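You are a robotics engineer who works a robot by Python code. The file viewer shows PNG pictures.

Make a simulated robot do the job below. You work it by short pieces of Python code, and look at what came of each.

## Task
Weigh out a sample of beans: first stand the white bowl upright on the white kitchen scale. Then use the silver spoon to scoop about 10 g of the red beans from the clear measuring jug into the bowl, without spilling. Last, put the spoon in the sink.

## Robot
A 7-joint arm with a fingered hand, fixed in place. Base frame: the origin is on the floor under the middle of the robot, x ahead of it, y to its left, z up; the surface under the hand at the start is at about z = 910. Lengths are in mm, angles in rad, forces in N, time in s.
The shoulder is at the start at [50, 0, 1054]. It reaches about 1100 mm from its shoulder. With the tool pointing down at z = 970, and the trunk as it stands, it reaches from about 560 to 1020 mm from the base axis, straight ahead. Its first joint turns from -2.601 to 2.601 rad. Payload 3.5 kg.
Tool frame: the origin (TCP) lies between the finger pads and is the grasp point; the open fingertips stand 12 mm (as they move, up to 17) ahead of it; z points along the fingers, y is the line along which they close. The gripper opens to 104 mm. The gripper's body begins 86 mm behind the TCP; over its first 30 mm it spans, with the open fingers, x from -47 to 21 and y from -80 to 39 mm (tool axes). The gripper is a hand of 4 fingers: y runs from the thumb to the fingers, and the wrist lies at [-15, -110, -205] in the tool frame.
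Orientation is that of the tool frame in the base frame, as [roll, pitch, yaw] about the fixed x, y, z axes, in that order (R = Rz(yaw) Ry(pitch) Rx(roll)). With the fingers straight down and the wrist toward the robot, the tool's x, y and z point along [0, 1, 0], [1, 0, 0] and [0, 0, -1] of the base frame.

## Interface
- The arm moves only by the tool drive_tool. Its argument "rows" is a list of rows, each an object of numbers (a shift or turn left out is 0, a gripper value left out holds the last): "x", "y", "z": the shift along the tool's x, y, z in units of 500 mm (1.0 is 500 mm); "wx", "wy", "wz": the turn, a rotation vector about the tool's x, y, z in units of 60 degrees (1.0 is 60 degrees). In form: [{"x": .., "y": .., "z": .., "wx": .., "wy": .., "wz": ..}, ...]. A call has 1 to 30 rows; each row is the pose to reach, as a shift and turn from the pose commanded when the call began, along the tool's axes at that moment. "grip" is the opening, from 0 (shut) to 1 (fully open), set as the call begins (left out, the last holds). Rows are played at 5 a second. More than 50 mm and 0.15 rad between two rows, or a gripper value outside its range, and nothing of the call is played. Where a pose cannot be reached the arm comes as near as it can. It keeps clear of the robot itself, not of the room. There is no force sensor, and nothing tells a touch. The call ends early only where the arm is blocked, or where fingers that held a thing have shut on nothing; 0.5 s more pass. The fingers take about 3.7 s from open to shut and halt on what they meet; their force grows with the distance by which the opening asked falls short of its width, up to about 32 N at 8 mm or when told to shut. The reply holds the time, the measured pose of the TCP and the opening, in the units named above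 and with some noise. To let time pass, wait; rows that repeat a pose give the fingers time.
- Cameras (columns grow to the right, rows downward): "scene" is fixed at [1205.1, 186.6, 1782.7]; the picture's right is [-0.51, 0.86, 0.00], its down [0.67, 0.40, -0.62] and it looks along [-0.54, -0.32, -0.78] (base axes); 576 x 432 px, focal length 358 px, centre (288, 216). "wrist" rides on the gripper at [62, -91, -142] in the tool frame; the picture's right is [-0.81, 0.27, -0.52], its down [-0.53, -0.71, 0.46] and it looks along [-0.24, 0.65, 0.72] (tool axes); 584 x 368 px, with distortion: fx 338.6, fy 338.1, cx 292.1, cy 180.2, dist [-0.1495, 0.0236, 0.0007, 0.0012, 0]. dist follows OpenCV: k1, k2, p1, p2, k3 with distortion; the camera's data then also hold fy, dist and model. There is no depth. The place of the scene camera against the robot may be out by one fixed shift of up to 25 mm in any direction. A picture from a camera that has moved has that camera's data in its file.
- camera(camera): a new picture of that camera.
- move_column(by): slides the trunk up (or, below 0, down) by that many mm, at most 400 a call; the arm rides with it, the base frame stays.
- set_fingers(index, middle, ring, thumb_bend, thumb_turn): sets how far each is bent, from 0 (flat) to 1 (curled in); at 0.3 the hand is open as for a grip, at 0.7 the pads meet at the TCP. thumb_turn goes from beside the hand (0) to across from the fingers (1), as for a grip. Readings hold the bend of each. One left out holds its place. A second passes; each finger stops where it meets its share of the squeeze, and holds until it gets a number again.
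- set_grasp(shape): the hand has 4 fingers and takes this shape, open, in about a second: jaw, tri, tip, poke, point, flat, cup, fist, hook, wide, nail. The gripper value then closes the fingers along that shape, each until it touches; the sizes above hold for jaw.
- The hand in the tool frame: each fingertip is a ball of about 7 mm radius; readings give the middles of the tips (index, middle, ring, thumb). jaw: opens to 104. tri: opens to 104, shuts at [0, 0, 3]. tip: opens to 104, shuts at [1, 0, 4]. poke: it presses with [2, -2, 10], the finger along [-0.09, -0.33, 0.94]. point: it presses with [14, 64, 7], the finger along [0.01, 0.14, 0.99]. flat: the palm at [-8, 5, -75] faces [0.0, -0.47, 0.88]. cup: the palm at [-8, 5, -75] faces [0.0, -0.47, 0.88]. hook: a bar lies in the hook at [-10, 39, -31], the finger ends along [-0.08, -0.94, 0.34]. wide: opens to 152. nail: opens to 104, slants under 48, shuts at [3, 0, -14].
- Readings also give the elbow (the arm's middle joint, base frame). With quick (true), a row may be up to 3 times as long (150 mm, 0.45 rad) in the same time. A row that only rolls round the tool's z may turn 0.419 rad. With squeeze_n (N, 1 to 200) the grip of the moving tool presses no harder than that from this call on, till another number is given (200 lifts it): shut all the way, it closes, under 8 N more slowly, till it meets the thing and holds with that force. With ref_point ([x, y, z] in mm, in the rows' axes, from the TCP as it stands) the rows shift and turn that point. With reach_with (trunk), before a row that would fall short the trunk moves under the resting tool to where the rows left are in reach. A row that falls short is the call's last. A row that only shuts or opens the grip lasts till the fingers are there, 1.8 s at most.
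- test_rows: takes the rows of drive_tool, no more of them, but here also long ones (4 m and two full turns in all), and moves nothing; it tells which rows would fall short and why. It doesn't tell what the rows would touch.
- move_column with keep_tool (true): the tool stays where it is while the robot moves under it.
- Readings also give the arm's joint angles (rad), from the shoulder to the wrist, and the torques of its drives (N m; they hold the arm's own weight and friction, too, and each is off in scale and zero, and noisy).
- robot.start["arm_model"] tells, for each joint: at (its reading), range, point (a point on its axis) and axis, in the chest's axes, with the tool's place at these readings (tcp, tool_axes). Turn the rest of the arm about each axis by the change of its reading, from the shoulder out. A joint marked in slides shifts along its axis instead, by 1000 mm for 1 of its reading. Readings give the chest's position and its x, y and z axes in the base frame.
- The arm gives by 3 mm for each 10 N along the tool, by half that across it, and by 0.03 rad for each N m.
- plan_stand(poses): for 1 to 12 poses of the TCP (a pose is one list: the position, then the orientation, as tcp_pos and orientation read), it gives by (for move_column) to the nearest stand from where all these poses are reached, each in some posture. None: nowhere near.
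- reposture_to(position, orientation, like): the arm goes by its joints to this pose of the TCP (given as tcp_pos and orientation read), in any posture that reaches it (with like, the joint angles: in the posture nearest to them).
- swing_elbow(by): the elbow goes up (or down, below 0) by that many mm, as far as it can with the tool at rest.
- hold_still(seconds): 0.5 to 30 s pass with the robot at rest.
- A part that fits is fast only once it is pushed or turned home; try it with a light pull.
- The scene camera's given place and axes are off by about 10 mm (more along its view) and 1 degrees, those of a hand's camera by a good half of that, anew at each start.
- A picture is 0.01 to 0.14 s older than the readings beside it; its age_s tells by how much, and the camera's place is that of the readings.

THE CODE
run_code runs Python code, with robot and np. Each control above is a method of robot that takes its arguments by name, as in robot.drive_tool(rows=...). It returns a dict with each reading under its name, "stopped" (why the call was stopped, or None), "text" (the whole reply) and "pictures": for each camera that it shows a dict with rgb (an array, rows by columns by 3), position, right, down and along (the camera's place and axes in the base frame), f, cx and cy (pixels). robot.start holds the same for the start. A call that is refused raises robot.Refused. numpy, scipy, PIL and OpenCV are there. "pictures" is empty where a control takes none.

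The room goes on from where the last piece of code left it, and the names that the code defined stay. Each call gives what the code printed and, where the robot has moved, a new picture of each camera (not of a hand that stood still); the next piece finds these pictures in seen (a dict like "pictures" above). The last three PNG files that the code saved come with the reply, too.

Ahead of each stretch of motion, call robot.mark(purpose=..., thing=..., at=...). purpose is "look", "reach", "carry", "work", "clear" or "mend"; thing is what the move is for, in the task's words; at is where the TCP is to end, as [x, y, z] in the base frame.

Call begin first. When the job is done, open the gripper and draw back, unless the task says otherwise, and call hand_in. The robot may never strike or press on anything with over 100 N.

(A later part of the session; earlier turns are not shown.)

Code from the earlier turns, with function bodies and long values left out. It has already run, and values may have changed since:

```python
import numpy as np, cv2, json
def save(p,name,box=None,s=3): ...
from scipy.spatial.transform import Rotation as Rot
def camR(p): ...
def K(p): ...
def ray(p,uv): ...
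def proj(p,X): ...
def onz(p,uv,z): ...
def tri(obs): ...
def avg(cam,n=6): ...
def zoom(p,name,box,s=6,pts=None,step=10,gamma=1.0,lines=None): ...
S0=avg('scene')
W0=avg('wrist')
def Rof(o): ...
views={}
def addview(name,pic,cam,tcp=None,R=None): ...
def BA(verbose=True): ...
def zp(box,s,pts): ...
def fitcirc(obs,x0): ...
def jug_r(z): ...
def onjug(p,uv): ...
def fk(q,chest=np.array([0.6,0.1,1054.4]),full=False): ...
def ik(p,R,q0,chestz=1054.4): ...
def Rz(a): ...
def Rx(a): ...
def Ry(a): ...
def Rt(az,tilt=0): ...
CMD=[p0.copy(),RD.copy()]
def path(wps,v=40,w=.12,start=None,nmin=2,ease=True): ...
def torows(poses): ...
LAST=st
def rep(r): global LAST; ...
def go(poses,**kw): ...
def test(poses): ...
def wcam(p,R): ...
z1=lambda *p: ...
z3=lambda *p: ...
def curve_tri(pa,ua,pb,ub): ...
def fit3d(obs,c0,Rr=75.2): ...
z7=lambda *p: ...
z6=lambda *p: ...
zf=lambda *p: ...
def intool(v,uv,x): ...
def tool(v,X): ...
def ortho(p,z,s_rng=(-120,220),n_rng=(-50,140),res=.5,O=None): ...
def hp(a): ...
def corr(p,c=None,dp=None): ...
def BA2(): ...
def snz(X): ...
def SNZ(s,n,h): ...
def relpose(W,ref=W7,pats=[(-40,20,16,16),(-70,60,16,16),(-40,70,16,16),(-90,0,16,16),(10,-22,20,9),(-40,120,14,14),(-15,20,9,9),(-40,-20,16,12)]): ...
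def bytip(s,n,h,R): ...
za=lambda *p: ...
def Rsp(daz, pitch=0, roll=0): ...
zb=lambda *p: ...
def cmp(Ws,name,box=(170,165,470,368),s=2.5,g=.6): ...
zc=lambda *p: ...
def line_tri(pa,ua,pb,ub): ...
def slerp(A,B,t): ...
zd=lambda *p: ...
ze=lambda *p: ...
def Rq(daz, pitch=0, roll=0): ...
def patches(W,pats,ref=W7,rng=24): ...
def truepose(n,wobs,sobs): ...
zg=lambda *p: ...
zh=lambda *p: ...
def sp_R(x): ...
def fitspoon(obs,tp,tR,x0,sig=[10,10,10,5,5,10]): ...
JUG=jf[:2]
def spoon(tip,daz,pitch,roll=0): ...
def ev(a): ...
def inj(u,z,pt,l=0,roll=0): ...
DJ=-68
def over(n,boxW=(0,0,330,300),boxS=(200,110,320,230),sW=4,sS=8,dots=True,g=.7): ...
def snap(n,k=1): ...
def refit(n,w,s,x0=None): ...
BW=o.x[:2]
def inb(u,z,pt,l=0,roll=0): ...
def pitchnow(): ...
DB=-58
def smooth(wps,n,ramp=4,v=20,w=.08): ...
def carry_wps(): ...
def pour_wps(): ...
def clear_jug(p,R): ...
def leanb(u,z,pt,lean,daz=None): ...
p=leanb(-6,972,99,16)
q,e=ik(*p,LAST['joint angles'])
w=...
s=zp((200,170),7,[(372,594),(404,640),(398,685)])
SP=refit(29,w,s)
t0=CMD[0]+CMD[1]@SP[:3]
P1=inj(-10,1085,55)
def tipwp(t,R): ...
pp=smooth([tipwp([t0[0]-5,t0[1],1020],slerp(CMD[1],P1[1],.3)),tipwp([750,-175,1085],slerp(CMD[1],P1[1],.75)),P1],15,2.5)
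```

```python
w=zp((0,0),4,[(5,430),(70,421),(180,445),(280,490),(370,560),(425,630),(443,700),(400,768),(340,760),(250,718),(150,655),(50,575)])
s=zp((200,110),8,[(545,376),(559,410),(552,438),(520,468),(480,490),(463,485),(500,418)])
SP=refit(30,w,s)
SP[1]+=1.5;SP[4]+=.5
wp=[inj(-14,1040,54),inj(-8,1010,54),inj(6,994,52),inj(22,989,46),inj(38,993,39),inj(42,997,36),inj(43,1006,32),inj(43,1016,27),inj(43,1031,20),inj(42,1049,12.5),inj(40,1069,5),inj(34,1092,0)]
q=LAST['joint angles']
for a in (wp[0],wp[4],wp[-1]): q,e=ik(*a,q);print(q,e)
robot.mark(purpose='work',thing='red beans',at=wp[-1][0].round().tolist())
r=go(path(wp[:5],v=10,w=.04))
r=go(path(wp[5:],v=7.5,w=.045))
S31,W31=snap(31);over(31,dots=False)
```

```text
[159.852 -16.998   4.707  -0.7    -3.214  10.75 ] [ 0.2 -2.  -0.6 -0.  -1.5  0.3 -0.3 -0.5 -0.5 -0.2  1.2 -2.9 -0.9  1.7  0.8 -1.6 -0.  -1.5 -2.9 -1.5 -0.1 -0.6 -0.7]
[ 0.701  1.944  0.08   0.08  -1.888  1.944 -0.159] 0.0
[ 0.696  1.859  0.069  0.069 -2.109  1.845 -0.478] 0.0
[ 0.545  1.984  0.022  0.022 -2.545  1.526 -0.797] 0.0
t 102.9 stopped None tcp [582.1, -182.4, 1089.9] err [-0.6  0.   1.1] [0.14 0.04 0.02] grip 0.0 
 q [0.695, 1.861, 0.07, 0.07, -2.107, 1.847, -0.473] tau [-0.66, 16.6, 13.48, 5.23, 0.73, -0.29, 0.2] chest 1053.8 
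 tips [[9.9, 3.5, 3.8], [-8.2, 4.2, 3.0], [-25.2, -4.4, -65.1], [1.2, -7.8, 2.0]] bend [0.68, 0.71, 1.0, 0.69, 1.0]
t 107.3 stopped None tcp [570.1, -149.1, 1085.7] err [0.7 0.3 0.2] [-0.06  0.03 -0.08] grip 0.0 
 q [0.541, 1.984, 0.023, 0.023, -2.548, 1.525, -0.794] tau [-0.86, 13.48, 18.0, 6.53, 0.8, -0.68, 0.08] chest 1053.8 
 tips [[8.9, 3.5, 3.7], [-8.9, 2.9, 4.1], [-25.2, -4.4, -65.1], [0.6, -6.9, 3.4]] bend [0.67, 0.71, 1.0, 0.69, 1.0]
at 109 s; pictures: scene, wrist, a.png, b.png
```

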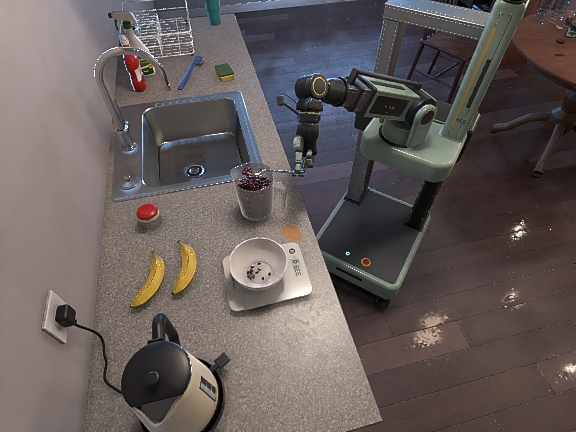

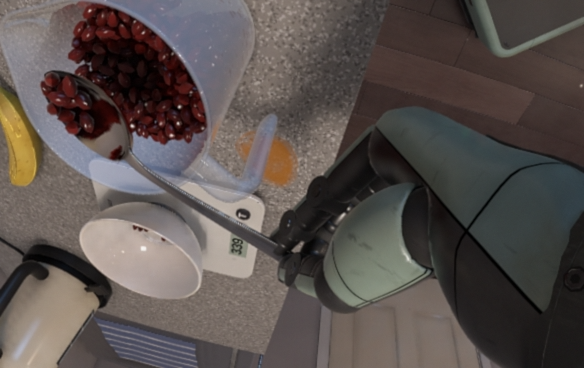

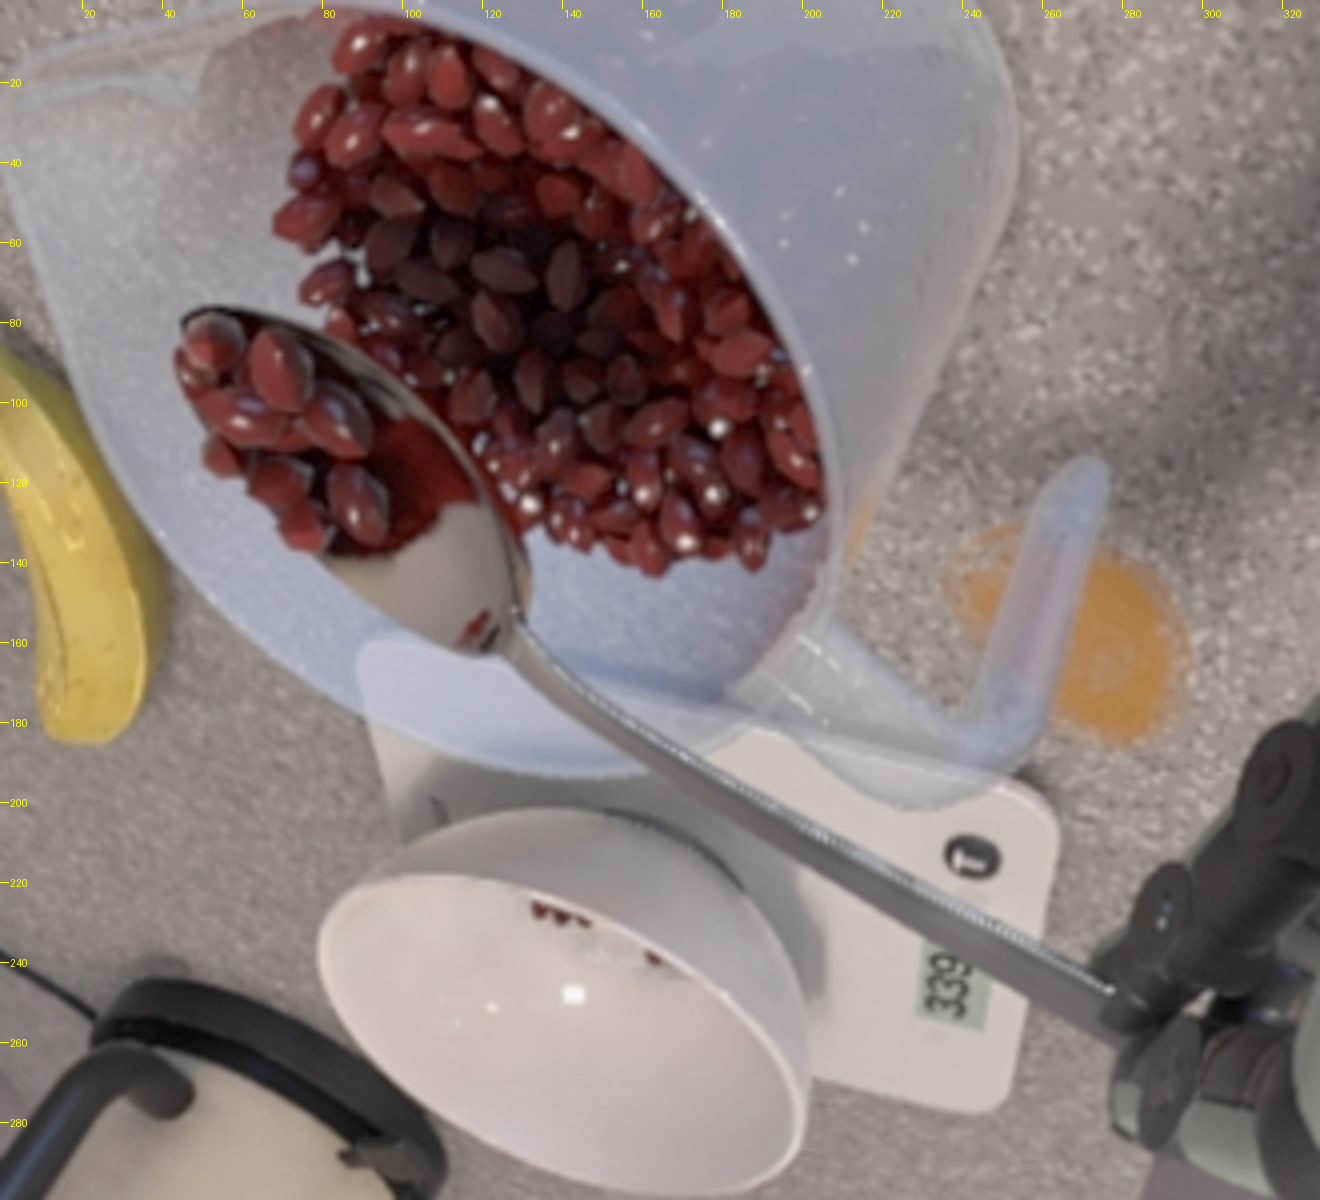

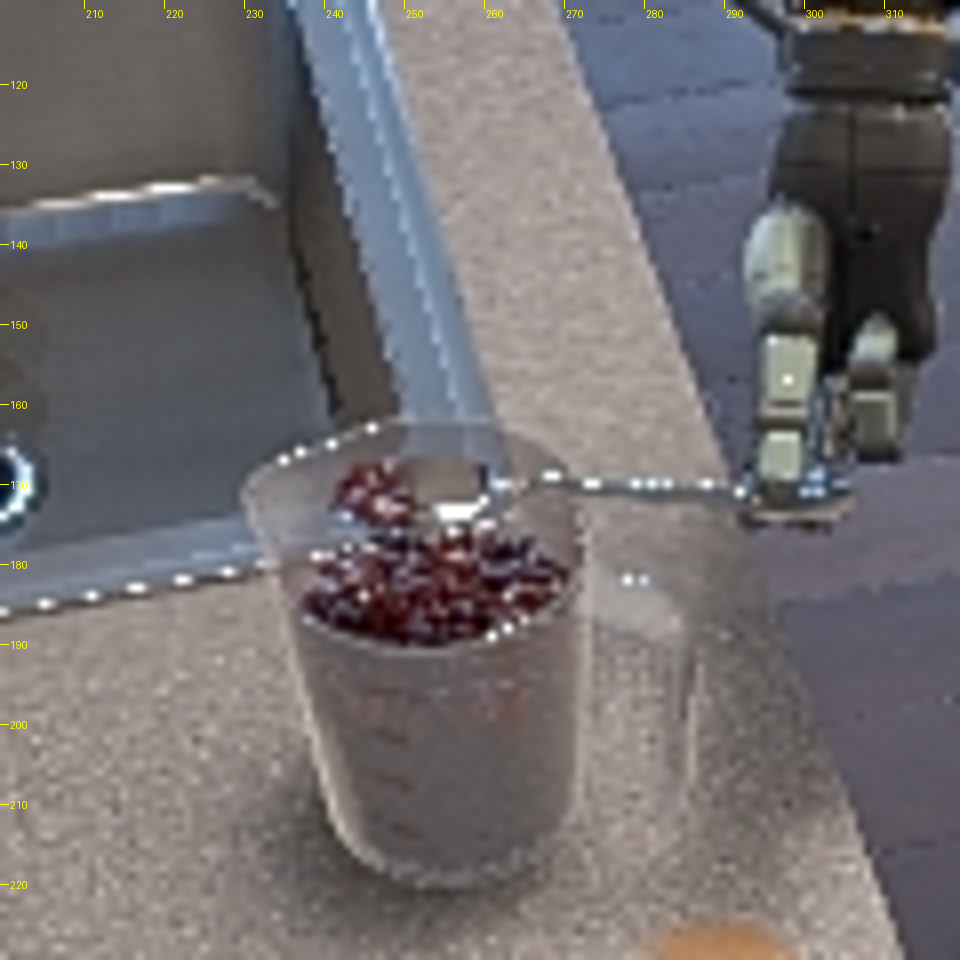

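```python
w=zp((0,0),4,[(181,322),(215,306),(300,320),(380,365),(450,430),(505,510),(530,580),(480,657),(430,645),(380,615),(330,565)])
s=zp((200,110),8,[(430,455),(475,462),(489,485),(478,508),(450,522)])
SP=refit(31,w,s,np.array([159.5,11.5,9.3,4,8,11.]))
t0=CMD[0]+CMD[1]@SP[:3];print(t0,pitchnow())
t1=np.r_[BW,0]+20*ev(DB)
a=t0+(t1-t0)*.35;a[2]=1102;b=t0+(t1-t0)*.8;b[2]=1058
wps=[spoon([t0[0]+3,t0[1]+3,1098],DJ,-3),spoon(a,DJ+.35*(DB-DJ),-3),spoon(b,DJ+.8*(DB-DJ),-3),inb(20,1025,0),inb(20,993,15)]
pp=smooth(wps,24);test(pp)
q=LAST['joint angles'];es=[]
for a_ in pp: q,e=ik(*a_,q);es.append(e)
print(max(es))
assert max(es)<1
robot.mark(purpose='carry',thing='red beans',at=wps[-1][0].round().tolist())
r=go(pp)
pe=leanb(2,966,66,4)
robot.mark(purpose='work',thing='red beans',at=pe[0].round().tolist())
r=go(smooth([inb(18,972,28),inb(12,964,45),pe],13,2))
S32,W32=snap(32);over(32,boxS=(200,170,340,320),sS=7,dots=False)
```

```text
[159.444  13.407   8.442   2.684   8.789   7.311] [ 0.  -0.6  0.2 -0.6 -1.2  0.8 -0.3 -0.3  0.1  0.1 -0.4 -1.3 -0.7  0.3  1.7  0.6  1.   1.6  0.9  1.2]
[ 634.616 -294.019 1062.959] 11.930206464472745
every row is in reach
fingertips at the last pose, as now bent (base frame): [[756.0, -7.0, 1017.0], [746.0, 9.0, 1020.0], [681.0, -13.0, 1040.0], [751.0, -1.0, 1030.0]]
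0.0
t 118.5 stopped None tcp [747.0, -0.9, 1024.2] err [-0.7  0.6  0.4] [-0.02  0.07 -0.08] grip 0.0 
 q [0.176, 1.766, 0.077, 0.077, -2.553, 1.213, -0.714] tau [-1.2, 17.86, 8.6, 3.07, 0.59, -0.76, 0.2] chest 1053.8 
 tips [[11.1, 2.5, 3.6], [-8.3, 5.2, 4.0], [-25.2, -4.4, -65.1], [0.6, -6.9, 3.4]] bend [0.68, 0.71, 1.0, 0.69, 1.0]
t 121.9 stopped None tcp [789.3, -50.0, 1107.7] err [-0.8  0.7  0.3] [-0.1  -0.08  0.28] grip 0.0 
 q [0.351, 1.798, 0.15, 0.15, -2.019, 1.703, -0.187] tau [-0.39, 20.97, 9.91, 3.62, 1.1, -0.25, 0.16] chest 1053.8 
 tips [[9.1, 4.0, 4.9], [-9.2, 3.9, 3.4], [-25.2, -4.4, -65.1], [0.4, -7.8, 3.1]] bend [0.69, 0.71, 1.0, 0.69, 1.0]
at 123 s; pictures: scene, wrist, a.png, b.png
```

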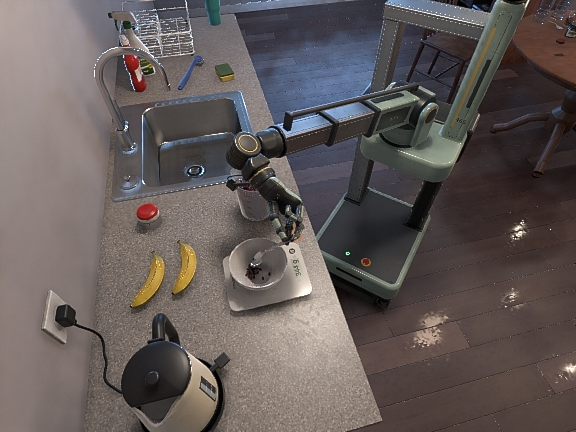

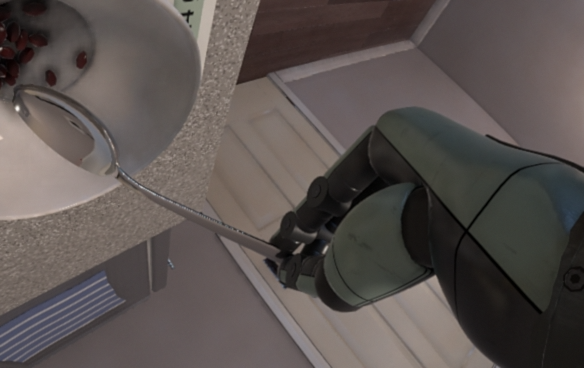

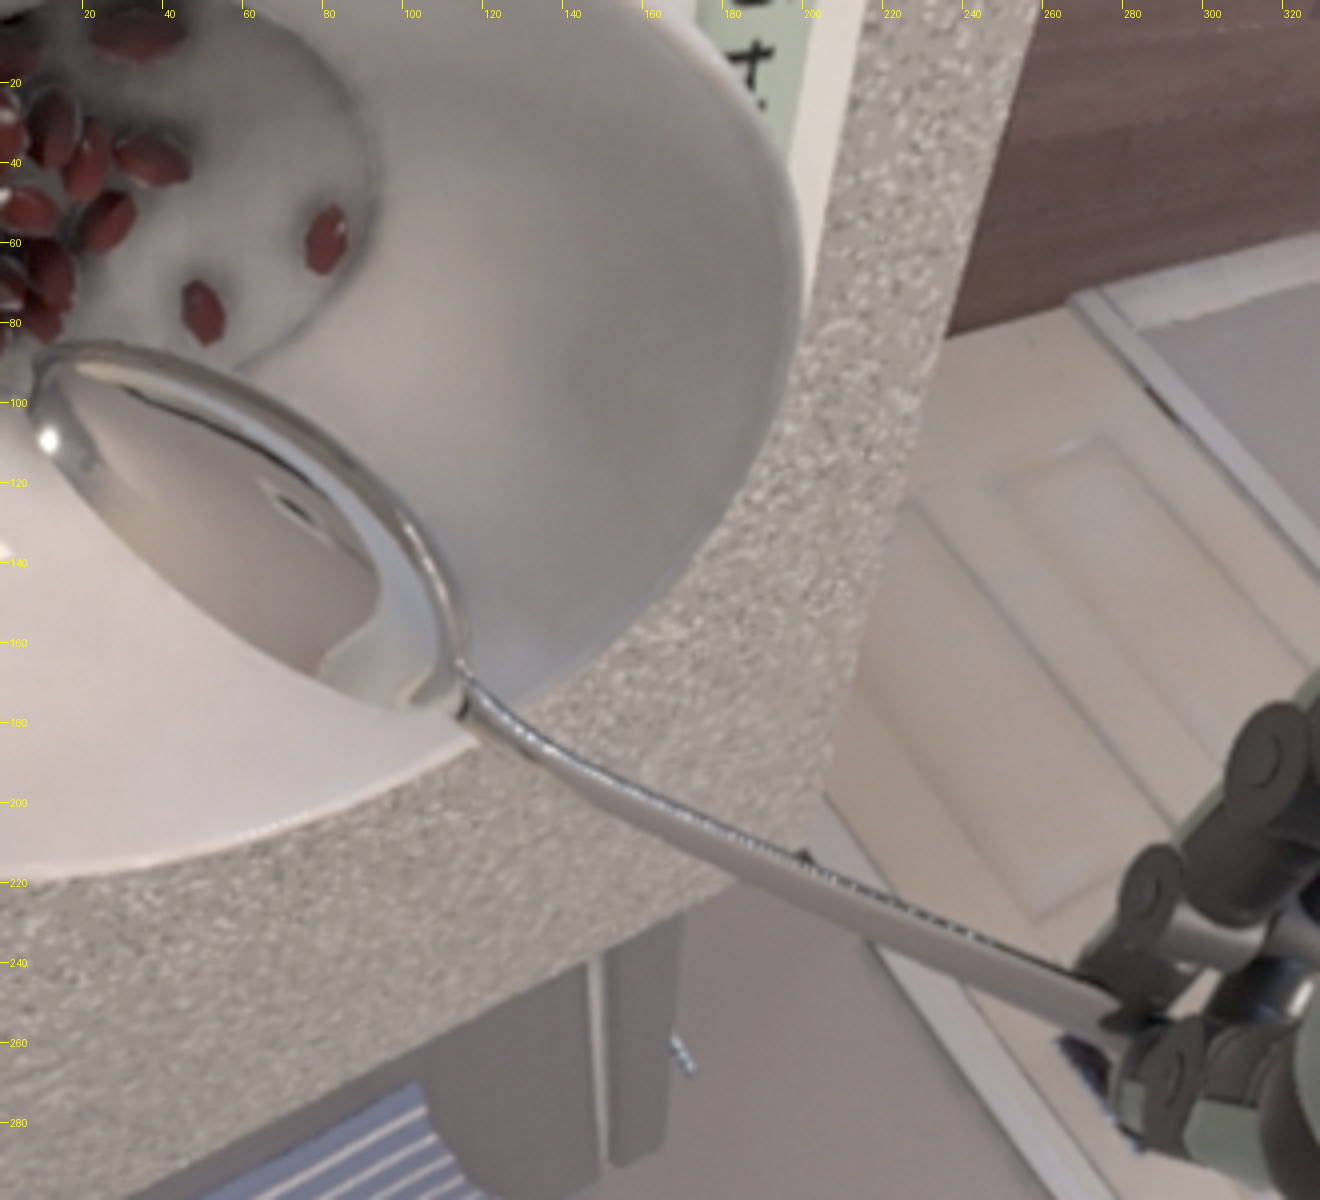

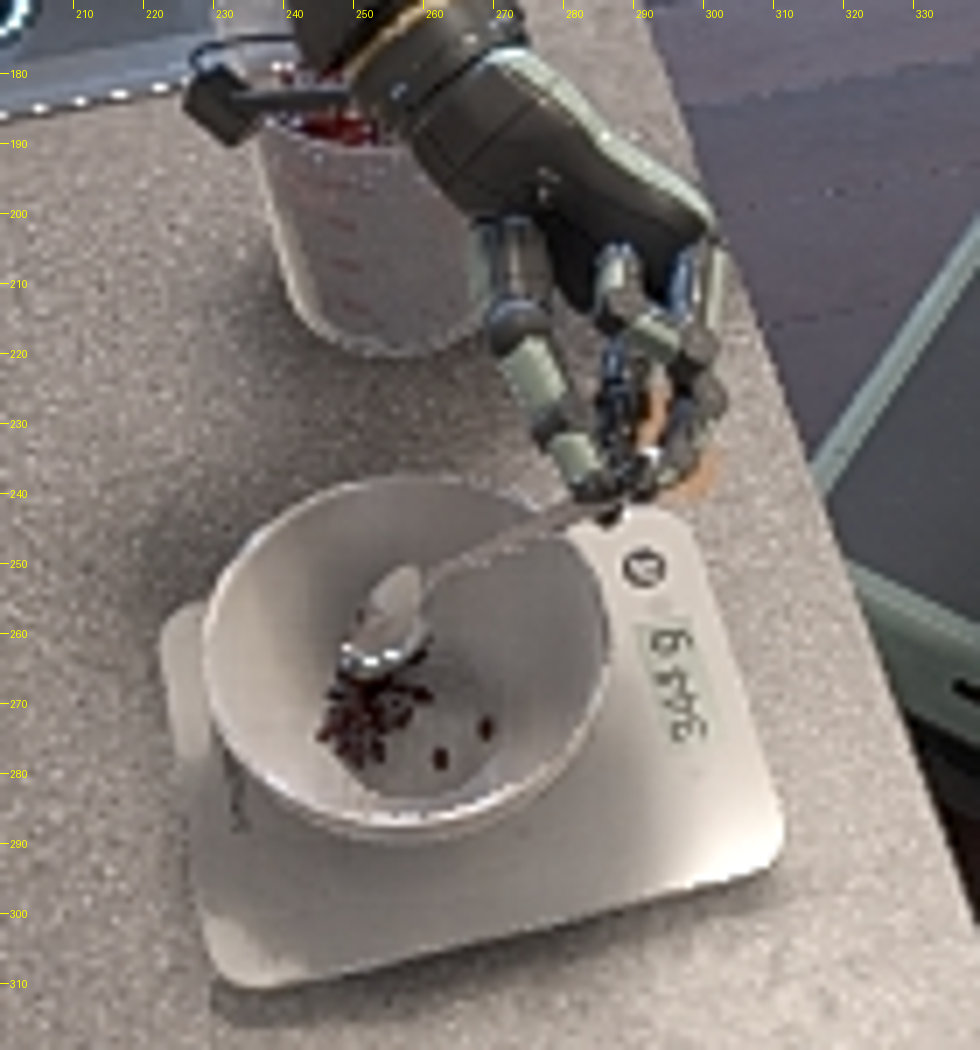

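```python
zoom(S0,'a.png',(85,35,275,210),7,gamma=.7)
uu=ev(44.8);vv=ev(-45.2)
def uvz(X): X=np.atleast_2d(X);return np.c_[X@uu,X@vv,X[:,2]].round()
Sc=corr(S0)
print('rim',uvz(onz(Sc,[(142,150),(143,183),(190,102),(225,97),(240,130),(250,170),(170,186),(220,180)],912)))
fb=onz(Sc,(129,148),914);print('tap base',uvz(fb))
for px in[(168,87),(160,67),(140,52),(122,49),(103,57),(97,72),(110,110)]:
    r_=ray(Sc,px);t=((fb-Sc['position'])@uu)/(r_@uu);print(px,uvz(Sc['position']+t*r_))
for z in(780,760,740,720,700): print(z,'drain',uvz(onz(Sc,(195,170),z)),'far foot',uvz(onz(Sc,(200,139),z)),'front foot',uvz(onz(Sc,(239,155),z)))
print('jug',uvz([*JUG,1053]),'shoulder',uvz([50,0,1054]),'edge',uvz(SNZ(0,-41,0)))
zoom(W0,'b.png',(290,270,490,368),6,gamma=.7)
```

```text
rim [[-110.  979.  912.]
 [  62.  974.  912.]
 [-373.  788.  912.]
 [-375.  641.  912.]
 [-141.  615.  912.]
 [  85.  616.  912.]
 [  97.  887.  912.]
 [ 108.  722.  912.]]
tap base [[-130. 1024.  914.]]
(168, 87) [[-130.  830. 1132.]]
(160, 67) [[-130.  837. 1201.]]
(140, 52) [[-130.  881. 1254.]]
(122, 49) [[-130.  927. 1268.]]
(103, 57) [[-130.  986. 1251.]]
(97, 72) [[-130. 1020. 1209.]]
(110, 110) [[-130. 1031. 1077.]]
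780 drain [[-104.  815.  780.]] far foot [[-292.  778.  780.]] front foot [[-151.  631.  780.]]
760 drain [[-126.  817.  760.]] far foot [[-318.  780.  760.]] front foot [[-174.  629.  760.]]
740 drain [[-148.  819.  740.]] far foot [[-343.  781.  740.]] front foot [[-196.  628.  740.]]
720 drain [[-170.  821.  720.]] far foot [[-369.  782.  720.]] front foot [[-219.  626.  720.]]
700 drain [[-192.  823.  700.]] far foot [[-394.  784.  700.]] front foot [[-242.  625.  700.]]
jug [[ 257.  627. 1053.]] shoulder [[  35.   35. 1054.]] edge [[598. 476. 909.]]
at 123 s; pictures: a.png, b.png
```

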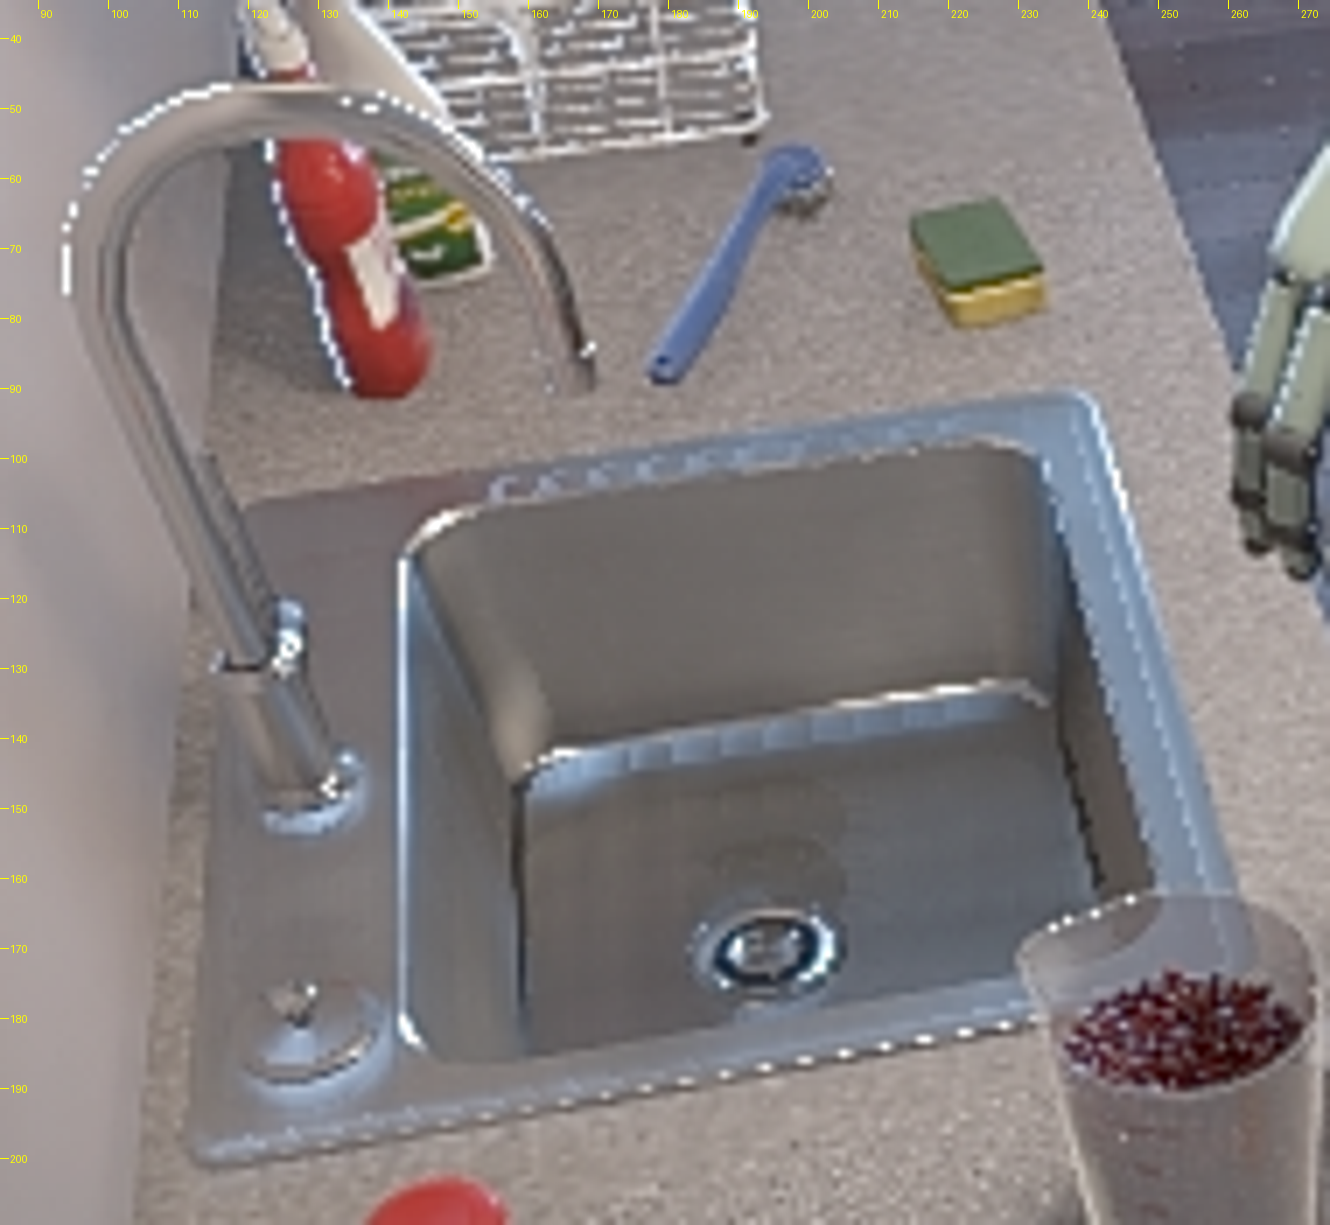

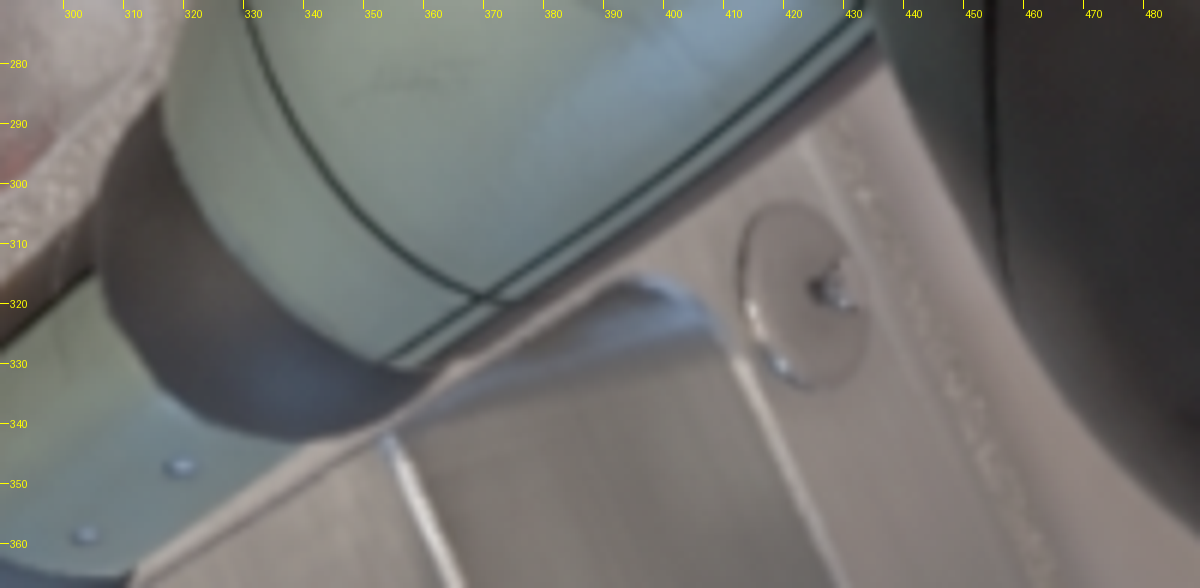

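```python
SP=np.array([159.5,10,8,3,7,10.])
def UV(u,v,z): return u*uu+v*vv+[0,0,z]
for dz in(-65,-80,-95):
  for pt in(6,10,14):
    for rl in(-20,-28,-36):
        R=spoon([0,0,0],dz,pt,rl)[1];p=UV(10,705,0);p[2]=760-(R@SP[:3])[2]
        q,e=ik(p,R,[.9,1.5,.1,.1,-2.6,1.5,-1.3])
        if e<1 and q[4]>-2.8: print(dz,pt,rl,p[2].round(),q,'tip',uvz(p+R@SP[:3])[0],'wr',uvz(p+R@[-15,-110,-205])[0],'low',min((p+R@a)[2]-8 for a in np.array([[9,30,-28],[-9,35,-27],[9,15,-6],[9,3,4]])).round(),'open',min((p+R@a)[2]-8 for a in np.array([[9,40,-29],[-9,47,-28],[9,30,-7],[9,20,4]])).round())
```

```text
-65 6 -20 768.0 [ 1.009  1.429  0.116  0.116 -2.733  1.372 -1.536] tip [-40. 857. 760.] wr [-100.  646.  965.] low 743.0 open 733.0
-65 10 -20 779.0 [ 1.011  1.451  0.122  0.122 -2.73   1.457 -1.503] tip [-40. 856. 760.] wr [-105.  659.  977.] low 755.0 open 745.0
-65 14 -20 790.0 [ 1.014  1.469  0.128  0.128 -2.724  1.539 -1.471] tip [-39. 854. 760.] wr [-109.  672.  988.] low 767.0 open 757.0
-80 6 -20 768.0 [ 0.987  1.422  0.101  0.101 -2.759  1.257 -1.272] tip [-78. 839. 760.] wr [-81. 619. 965.] low 743.0 open 733.0
-80 10 -20 779.0 [ 0.996  1.444  0.106  0.106 -2.739  1.342 -1.25 ] tip [-77. 838. 760.] wr [-89. 631. 977.] low 755.0 open 745.0
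-80 14 -20 790.0 [ 1.005  1.464  0.112  0.112 -2.718  1.424 -1.226] tip [-76. 836. 760.] wr [-97. 642. 988.] low 767.0 open 757.0
-95 10 -20 779.0 [ 0.966  1.439  0.093  0.093 -2.78   1.228 -0.972] tip [-108.  811.  760.] wr [-66. 608. 977.] low 755.0 open 745.0
-95 14 -20 790.0 [ 0.981  1.459  0.098  0.098 -2.741  1.305 -0.963] tip [-107.  810.  760.] wr [-77. 616. 988.] low 767.0 open 757.0
at 123 s; pictures: none, as the robot has not moved
```

```python
for rl in(-24,-28,-31,-34):
    R=spoon([0,0,0],-80,20,rl)[1];p=UV(15,722,0);p[2]=757-(R@SP[:3])[2]
    print(rl,p[2].round(),*ik(p,R,[.9,1.5,.1,.1,-2.6,1.5,-1.3]),ik(p+[0,0,200],R,[.9,1.5,.1,.1,-2.6,1.5,-1.3]),'open low',[((p+R@a)[2]-7).round() for a in np.array([[9,59,3],[-9,59,4],[9,62,-12],[-9,68,-36]])])
Rn=spoon([0,0,0],-80,20,-29)[1];Pn=UV(15,722,0);Pn[2]=757-(Rn@SP[:3])[2]
t0=CMD[0]+CMD[1]@SP[:3];R_=CMD[1]
wps=[tipwp([t0[0],t0[1],1020],slerp(R_,Rn,.08)),tipwp([740,-190,1090],slerp(R_,Rn,.25)),tipwp(UV(200,700,1098),slerp(R_,Rn,.5)),(UV(40,650,1090),slerp(R_,Rn,.8)),(UV(18,700,950),Rn),(Pn+[0,0,55],Rn)]
pp=smooth(wps,29,3,v=30);test(pp)
tap=np.array([UV(-130,v,z) for v,z in[(830,1132),(833,1170),(837,1201),(855,1232),(881,1254),(927,1268)]])
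q=LAST['joint angles']
for a,b in pp:
    q,e=ik(a,b,q);wr=a+b@[-15,-110,-205];cm=a+b@[69,-90,-146]
    print(uvz(a)[0],'tip',uvz(a+b@SP[:3])[0],q[[2,4,5]],e,'jug',clear_jug(a,b),'tap',np.linalg.norm(tap-wr,axis=1).min().round(),np.linalg.norm(tap-cm,axis=1).min().round(),'wr',uvz(wr)[0])
```

```text
-24 804.0 [ 0.986  1.5    0.132  0.132 -2.743  1.568 -1.163] 0.0 (array([ 0.986,  1.797,  0.14 ,  0.14 , -2.727,  1.842, -1.045]), 0.0) open low [np.float64(745.0), np.float64(749.0), np.float64(751.0), np.float64(763.0)]
-28 804.0 [ 0.968  1.511  0.136  0.136 -2.803  1.605 -1.151] 0.0 (array([ 0.968,  1.805,  0.145,  0.145, -2.786,  1.881, -1.05 ]), 0.0) open low [np.float64(748.0), np.float64(751.0), np.float64(754.0), np.float64(768.0)]
-31 805.0 [ 0.954  1.519  0.139  0.139 -2.848  1.632 -1.144] 0.0 (array([ 0.954,  1.809,  0.148,  0.148, -2.83 ,  1.91 , -1.056]), 0.0) open low [np.float64(750.0), np.float64(753.0), np.float64(757.0), np.float64(772.0)]
-34 805.0 [ 0.949  1.522  0.142  0.142 -2.862  1.658 -1.144] 9.2 (array([ 0.944,  1.812,  0.152,  0.152, -2.862,  1.937, -1.062]), 3.6) open low [np.float64(752.0), np.float64(755.0), np.float64(760.0), np.float64(775.0)]
would fall short: row 10, 11, 12, 13, 14, 15, 16, 17, 18, 19, 20, 21, 22 (row 10: joint 6 at its end (1 is at the shoulder); short by 24.0 mm and 0.035 rad; another posture of the arm reaches the last pose; with reach_with the robot looks for a place from which the rows are in reach)
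fingertips at the last pose, as now bent (base frame): [[522.0, -509.0, 852.0], [518.0, -493.0, 856.0], [469.0, -497.0, 908.0], [527.0, -502.0, 864.0]]
[ 526.  592. 1113.] tip [501. 667. 974.] [ 0.15  -2.023  1.704] 0.0 jug 137.0 tap 494.0 518.0 wr [ 327.  650. 1218.]
[ 530.  589. 1131.] tip [502. 666. 993.] [ 0.151 -2.042  1.713] 0.0 jug 154.0 tap 501.0 523.0 wr [ 332.  646. 1240.]
[ 532.  587. 1155.] tip [ 500.  667. 1020.] [ 0.155 -2.074  1.73 ] 0.0 jug 178.0 tap 511.0 526.0 wr [ 337.  642. 1271.]
[ 519.  583. 1178.] tip [ 484.  667. 1046.] [ 0.155 -2.105  1.767] 0.0 jug 201.0 tap 510.0 518.0 wr [ 328.  635. 1301.]
[ 488.  574. 1198.] tip [ 450.  662. 1070.] [ 0.15  -2.126  1.822] 0.0 jug 224.0 tap 498.0 495.0 wr [ 301.  624. 1328.]
[ 453.  566. 1211.] tip [ 411.  657. 1086.] [ 0.144 -2.144  1.881] 0.0 jug 243.0 tap 481.0 468.0 wr [ 270.  613. 1348.]
[ 423.  564. 1213.] tip [ 377.  657. 1091.] [ 0.139 -2.167  1.926] 0.0 jug 253.0 tap 465.0 445.0 wr [ 244.  607. 1356.]
[ 392.  566. 1212.] tip [ 343.  662. 1094.] [ 0.136 -2.193  1.97 ] 0.0 jug 260.0 tap 447.0 420.0 wr [ 218.  606. 1361.]
[ 360.  571. 1210.] tip [ 308.  670. 1096.] [ 0.134 -2.22   2.007] 1.9 jug 268.0 tap 426.0 392.0 wr [ 190.  607. 1365.]
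[ 327.  578. 1207.] tip [ 271.  680. 1097.] [ 0.129 -2.251  2.007] 14.0 jug 275.0 tap 404.0 364.0 wr [ 161.  610. 1368.]
[ 294.  585. 1204.] tip [ 236.  690. 1098.] [ 0.125 -2.284  2.007] 24.9 jug 282.0 tap 382.0 336.0 wr [ 133.  614. 1370.]
[ 263.  592. 1200.] tip [ 202.  699. 1098.] [ 0.122 -2.317  2.007] 34.2 jug 289.0 tap 362.0 310.0 wr [ 107.  618. 1371.]
[ 232.  598. 1195.] tip [ 169.  708. 1096.] [ 0.119 -2.35   2.007] 42.1 jug 296.0 tap 343.0 284.0 wr [  80.  621. 1370.]
[ 198.  605. 1186.] tip [ 133.  716. 1091.] [ 0.117 -2.384  2.007] 48.7 jug 304.0 tap 322.0 257.0 wr [  50.  624. 1365.]
[ 165.  611. 1174.] tip [  98.  724. 1083.] [ 0.115 -2.422  2.007] 53.4 jug 311.0 tap 300.0 229.0 wr [  20.  627. 1357.]
[ 131.  617. 1160.] tip [  63.  732. 1072.] [ 0.114 -2.462  2.007] 55.5 jug 317.0 tap 279.0 202.0 wr [  -9.  630. 1346.]
[ 101.  624. 1144.] tip [  30.  741. 1060.] [ 0.114 -2.506  2.007] 54.6 jug 322.0 tap 260.0 178.0 wr [ -35.  634. 1333.]
[  74.  632. 1127.] tip [   2.  750. 1047.] [ 0.116 -2.551  2.007] 50.1 jug 326.0 tap 242.0 157.0 wr [ -57.  638. 1319.]
[  53.  641. 1108.] tip [ -21.  761. 1033.] [ 0.119 -2.598  2.007] 42.1 jug 327.0 tap 227.0 141.0 wr [ -73.  643. 1304.]
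[  39.  651. 1089.] tip [ -37.  773. 1018.] [ 0.123 -2.644  2.007] 30.5 jug 324.0 tap 214.0 128.0 wr [ -81.  648. 1288.]
[  31.  662. 1065.] tip [ -47.  786. 1000.] [ 0.127 -2.69   2.007] 14.7 jug 315.0 tap 201.0 118.0 wr [ -83.  654. 1268.]
[  25.  673. 1035.] tip [-54. 799. 977.] [ 0.131 -2.735  1.992] 0.0 jug 303.0 tap 188.0 108.0 wr [ -82.  660. 1241.]
[  22.  684. 1002.] tip [-59. 811. 949.] [ 0.13  -2.771  1.923] 0.0 jug 290.0 tap 178.0 98.0 wr [ -80.  666. 1211.]
[ 19. 694. 969.] tip [-63. 823. 920.] [ 0.13  -2.798  1.857] 0.0 jug 277.0 tap 169.0 94.0 wr [ -78.  673. 1180.]
[ 17. 703. 938.] tip [-65. 832. 891.] [ 0.13  -2.812  1.802] 0.0 jug 268.0 tap 160.0 99.0 wr [ -78.  680. 1149.]
[ 16. 711. 907.] tip [-67. 840. 860.] [ 0.132 -2.816  1.756] 0.0 jug 261.0 tap 152.0 113.0 wr [ -79.  688. 1118.]
[ 15. 718. 881.] tip [-68. 846. 833.] [ 0.135 -2.816  1.72 ] 0.0 jug 258.0 tap 150.0 130.0 wr [ -80.  694. 1092.]
[ 15. 721. 865.] tip [-68. 850. 817.] [ 0.136 -2.816  1.699] 0.0 jug 256.0 tap 152.0 142.0 wr [ -81.  698. 1076.]
[ 15. 722. 859.] tip [-67. 851. 812.] [ 0.137 -2.816  1.691] 0.0 jug 256.0 tap 153.0 147.0 wr [ -81.  699. 1071.]
at 128 s; pictures: scene, wrist
```

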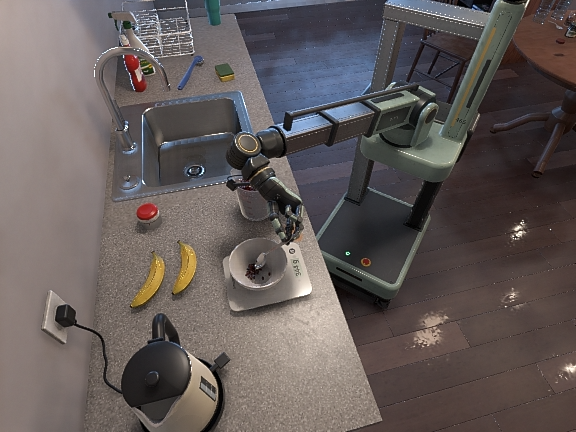

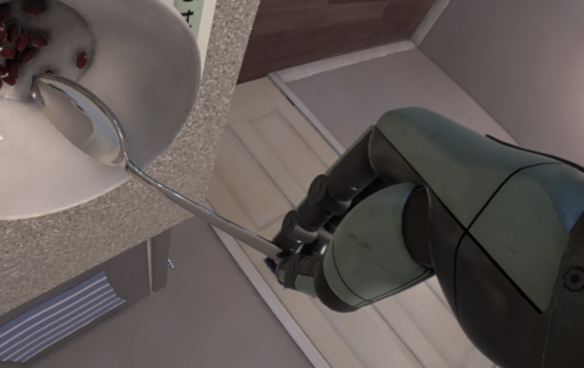

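```python
Rn=spoon([0,0,0],-80,22,-28)[1];Pn=UV(15,722,0);Pn[2]=757-(Rn@SP[:3])[2]
Rr=lambda *a: spoon([0,0,0],*a)[1]
wps=[tipwp([t0[0],t0[1],1025],Rr(-60,48,-3)),tipwp([750,-200,1090],Rr(-68,30,0)),tipwp(UV(200,720,1095),Rr(-76,22,-3)),(UV(45,620,1085),Rr(-80,22,-10)),(UV(25,670,960),Rr(-80,22,-22)),(Pn+[0,0,55],Rn)]
pp=smooth(wps,28,3,v=30)
q=LAST['joint angles'];out=[]
for a,b in pp:
    q,e=ik(a,b,q);wr=a+b@[-15,-110,-205];cm=a+b@[69,-90,-146];pip=a+b@[5,42,-28];tp=a+b@SP[:3]
    dj=lambda X: np.hypot(max(0,np.linalg.norm(X[:2]-JUG)-75),max(0,X[2]-1053))
    out.append([e,clear_jug(a,b),np.linalg.norm(tap-wr,axis=1).min(),np.linalg.norm(tap-cm,axis=1).min(),dj(pip),dj(tp)])
out=np.array(out);print(out.max(0)[0],out.min(0))
txt=robot.test_rows(rows=torows(pp))['text'];print(txt)
assert txt.startswith('every') and out.min(0)[2]>130 and out.min(0)[3]>80 and out.min(0)[4]>40 and out.min(0)[5]>30
robot.mark(purpose='carry',thing='silver spoon',at=Pn.round().tolist())
r=go(pp)
S33,W33=snap(33)
zoom(W33,'a.png',(0,0,584,368),2.5,gamma=.6,step=20);zoom(S33,'b.png',(100,40,340,320),4.5,gamma=.7)
```

```text
0.0 [  0.    134.    146.96  123.525  54.233  46.127]
every row is in reach
fingertips at the last pose, as now bent (base frame): [[523.0, -509.0, 856.0], [517.0, -491.0, 862.0], [469.0, -499.0, 913.0], [526.0, -502.0, 868.0]]
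t 138.0 stopped None tcp [519.4, -501.8, 865.6] err [ 0.  -0.1  0.9] [-0.02  0.   -0.2 ] grip 0.0 
 q [0.969, 1.602, 0.14, 0.14, -2.787, 1.719, -1.108] tau [-0.52, 21.84, 1.26, -0.44, 0.31, 0.07, 0.21] chest 1053.8 
 tips [[8.9, 4.4, 3.5], [-9.4, 3.8, 4.7], [-25.2, -4.4, -65.1], [-1.8, -7.0, 2.9]] bend [0.7, 0.71, 1.0, 0.7, 1.0]
at 139 s; pictures: scene, wrist, a.png, b.png
```

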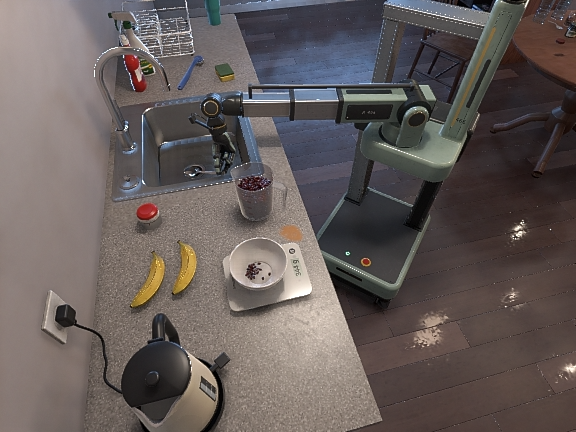

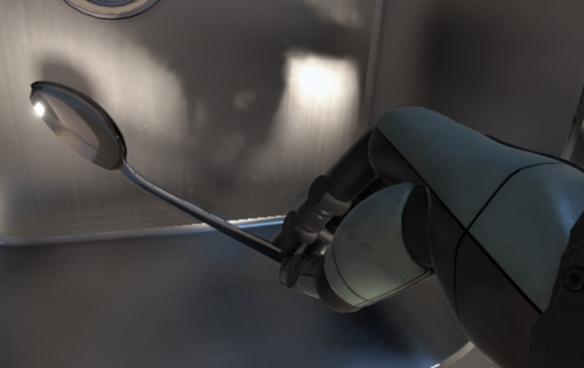

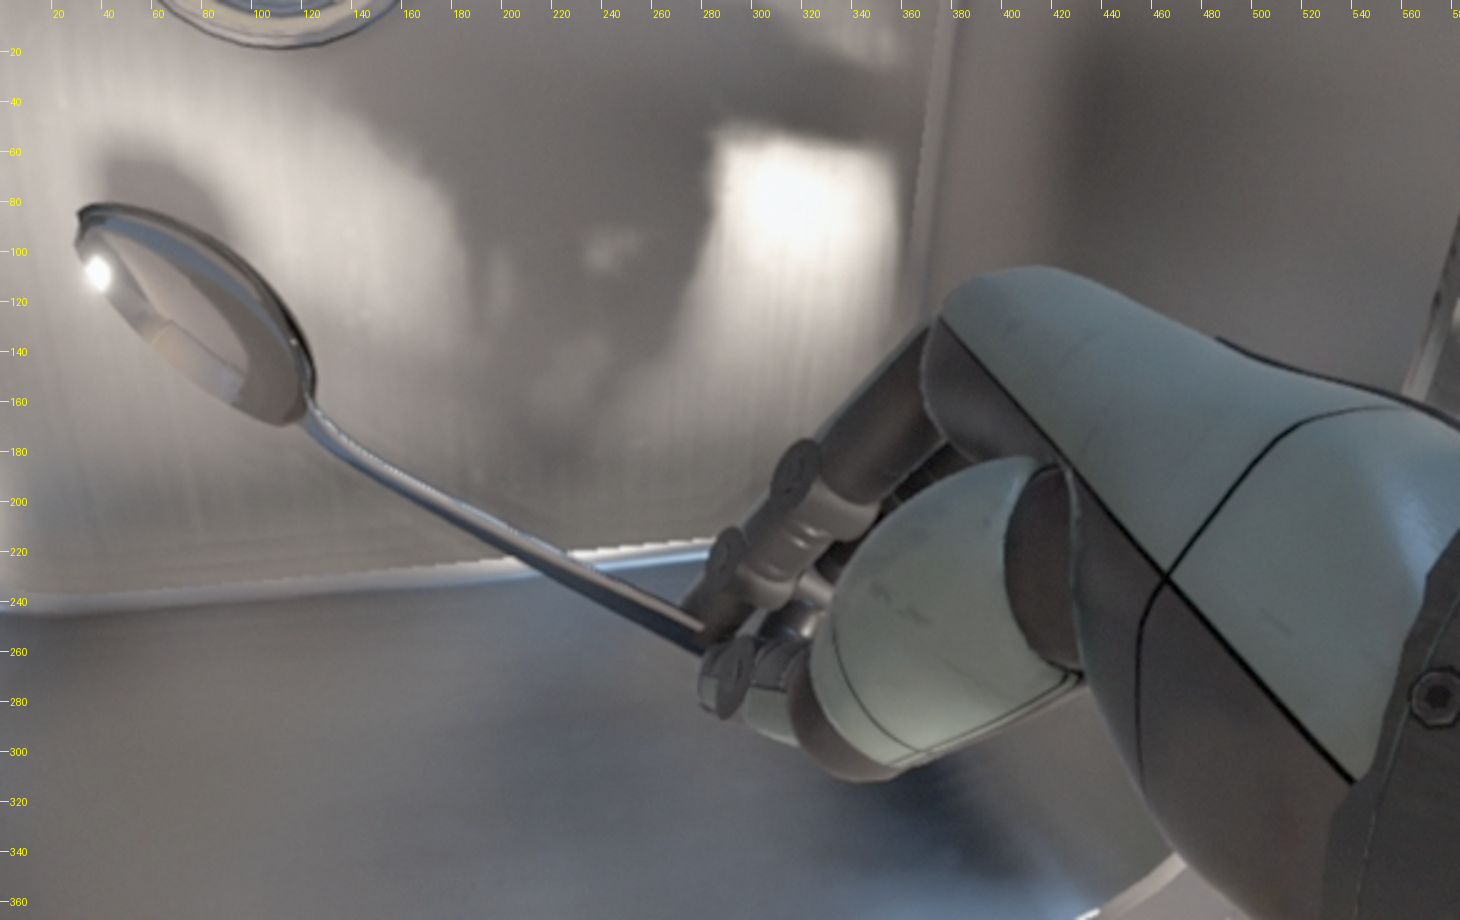

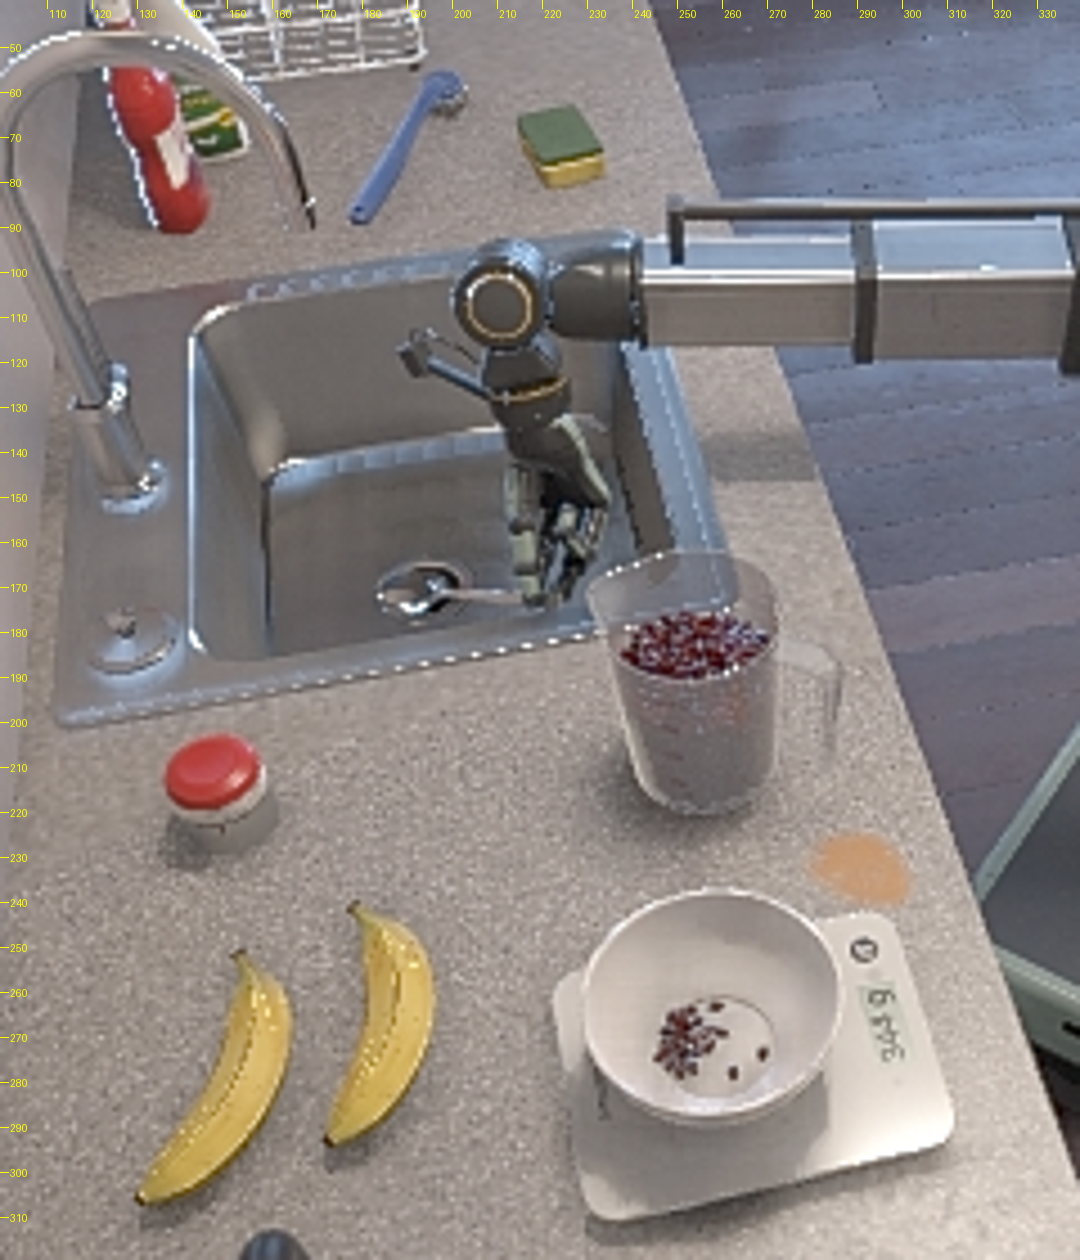

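```python
W33['dp']=np.r_[(np.array(LAST['tcp_pos'])+CMD[0])/2-views['W33']['tcp'],0,0,0]
dw=zp((0,0),2.5,[(165,3),(195,28),(235,44),(280,49),(330,42),(370,24),(400,2)])
ds=zp((85,35),7,[(690,945),(712,910),(765,898),(825,912),(848,948),(825,985),(770,998),(712,982)])
f,e=fitcirc([(S0,ds),(W33,dw)],[*UV(-137,818,750),40]);print(uvz(f[:3]),f[3],e)
ZF=f[2]+2
assert 730<ZF<775
Pn[2]=ZF+5-(Rn@np.array([159.5,5,6]))[2];print(Pn,[((Pn+Rn@a)[2]-7-ZF).round() for a in np.array([[9,59,3],[-9,59,4],[9,50,4]])])
robot.mark(purpose='carry',thing='silver spoon',at=Pn.round().tolist())
r=go(smooth([(Pn,Rn)],6,2))
robot.mark(purpose='clear',thing='silver spoon',at=UV(15,600,1150).round().tolist())
r=go([(Pn+[0,0,d],Rn) for d in np.linspace(0,8,13)],grip=0.95)
S34,W34=snap(34)
zoom(W34,'a.png',(0,0,584,368),2.5,gamma=.6,step=20);zoom(S34,'b.png',(130,90,280,210),7,gamma=.6)
```

```text
[[-146.  821.  744.]] 45.06712087265558 [ 1.6  4.8 -2.4 -3.8  1.8  4.4 -1.9 -4.2 -0.4  0.5  0.4 -0.  -0.2 -0.3 -0.1]
[ 519.389 -501.741  798.726] [np.float64(-4.0), np.float64(0.0), np.float64(2.0)]
t 141.7 stopped None tcp [519.1, -500.7, 800.7] err [-0.3  1.   2. ] [-0.02  0.   -0.2 ] grip 0.0 
 q [0.967, 1.506, 0.14, 0.14, -2.791, 1.628, -1.14] tau [-0.06, 21.17, -4.26, -2.53, 0.32, 0.08, 0.2] chest 1053.8 
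 tips [[8.9, 4.4, 3.5], [-9.4, 3.8, 4.7], [-25.2, -4.4, -65.1], [-1.8, -7.0, 2.9]] bend [0.7, 0.71, 1.0, 0.7, 1.0]
t 147.2 stopped None tcp [519.5, -502.3, 807.9] err [ 0.1 -0.6  1.2] [-0.08  0.05 -0.24] grip 98.0 
 q [0.97, 1.517, 0.14, 0.14, -2.791, 1.639, -1.138] tau [-0.37, 21.94, -3.6, -2.45, 0.33, 0.12, 0.26] chest 1053.8 
 tips [[8.8, 55.4, 4.7], [-7.8, 55.8, 3.0], [-24.4, -7.1, -56.3], [0.8, -57.7, 2.3]] bend [0.32, 0.32, 0.95, 0.21, 0.98]
at 149 s; pictures: scene, wrist, a.png, b.png
```

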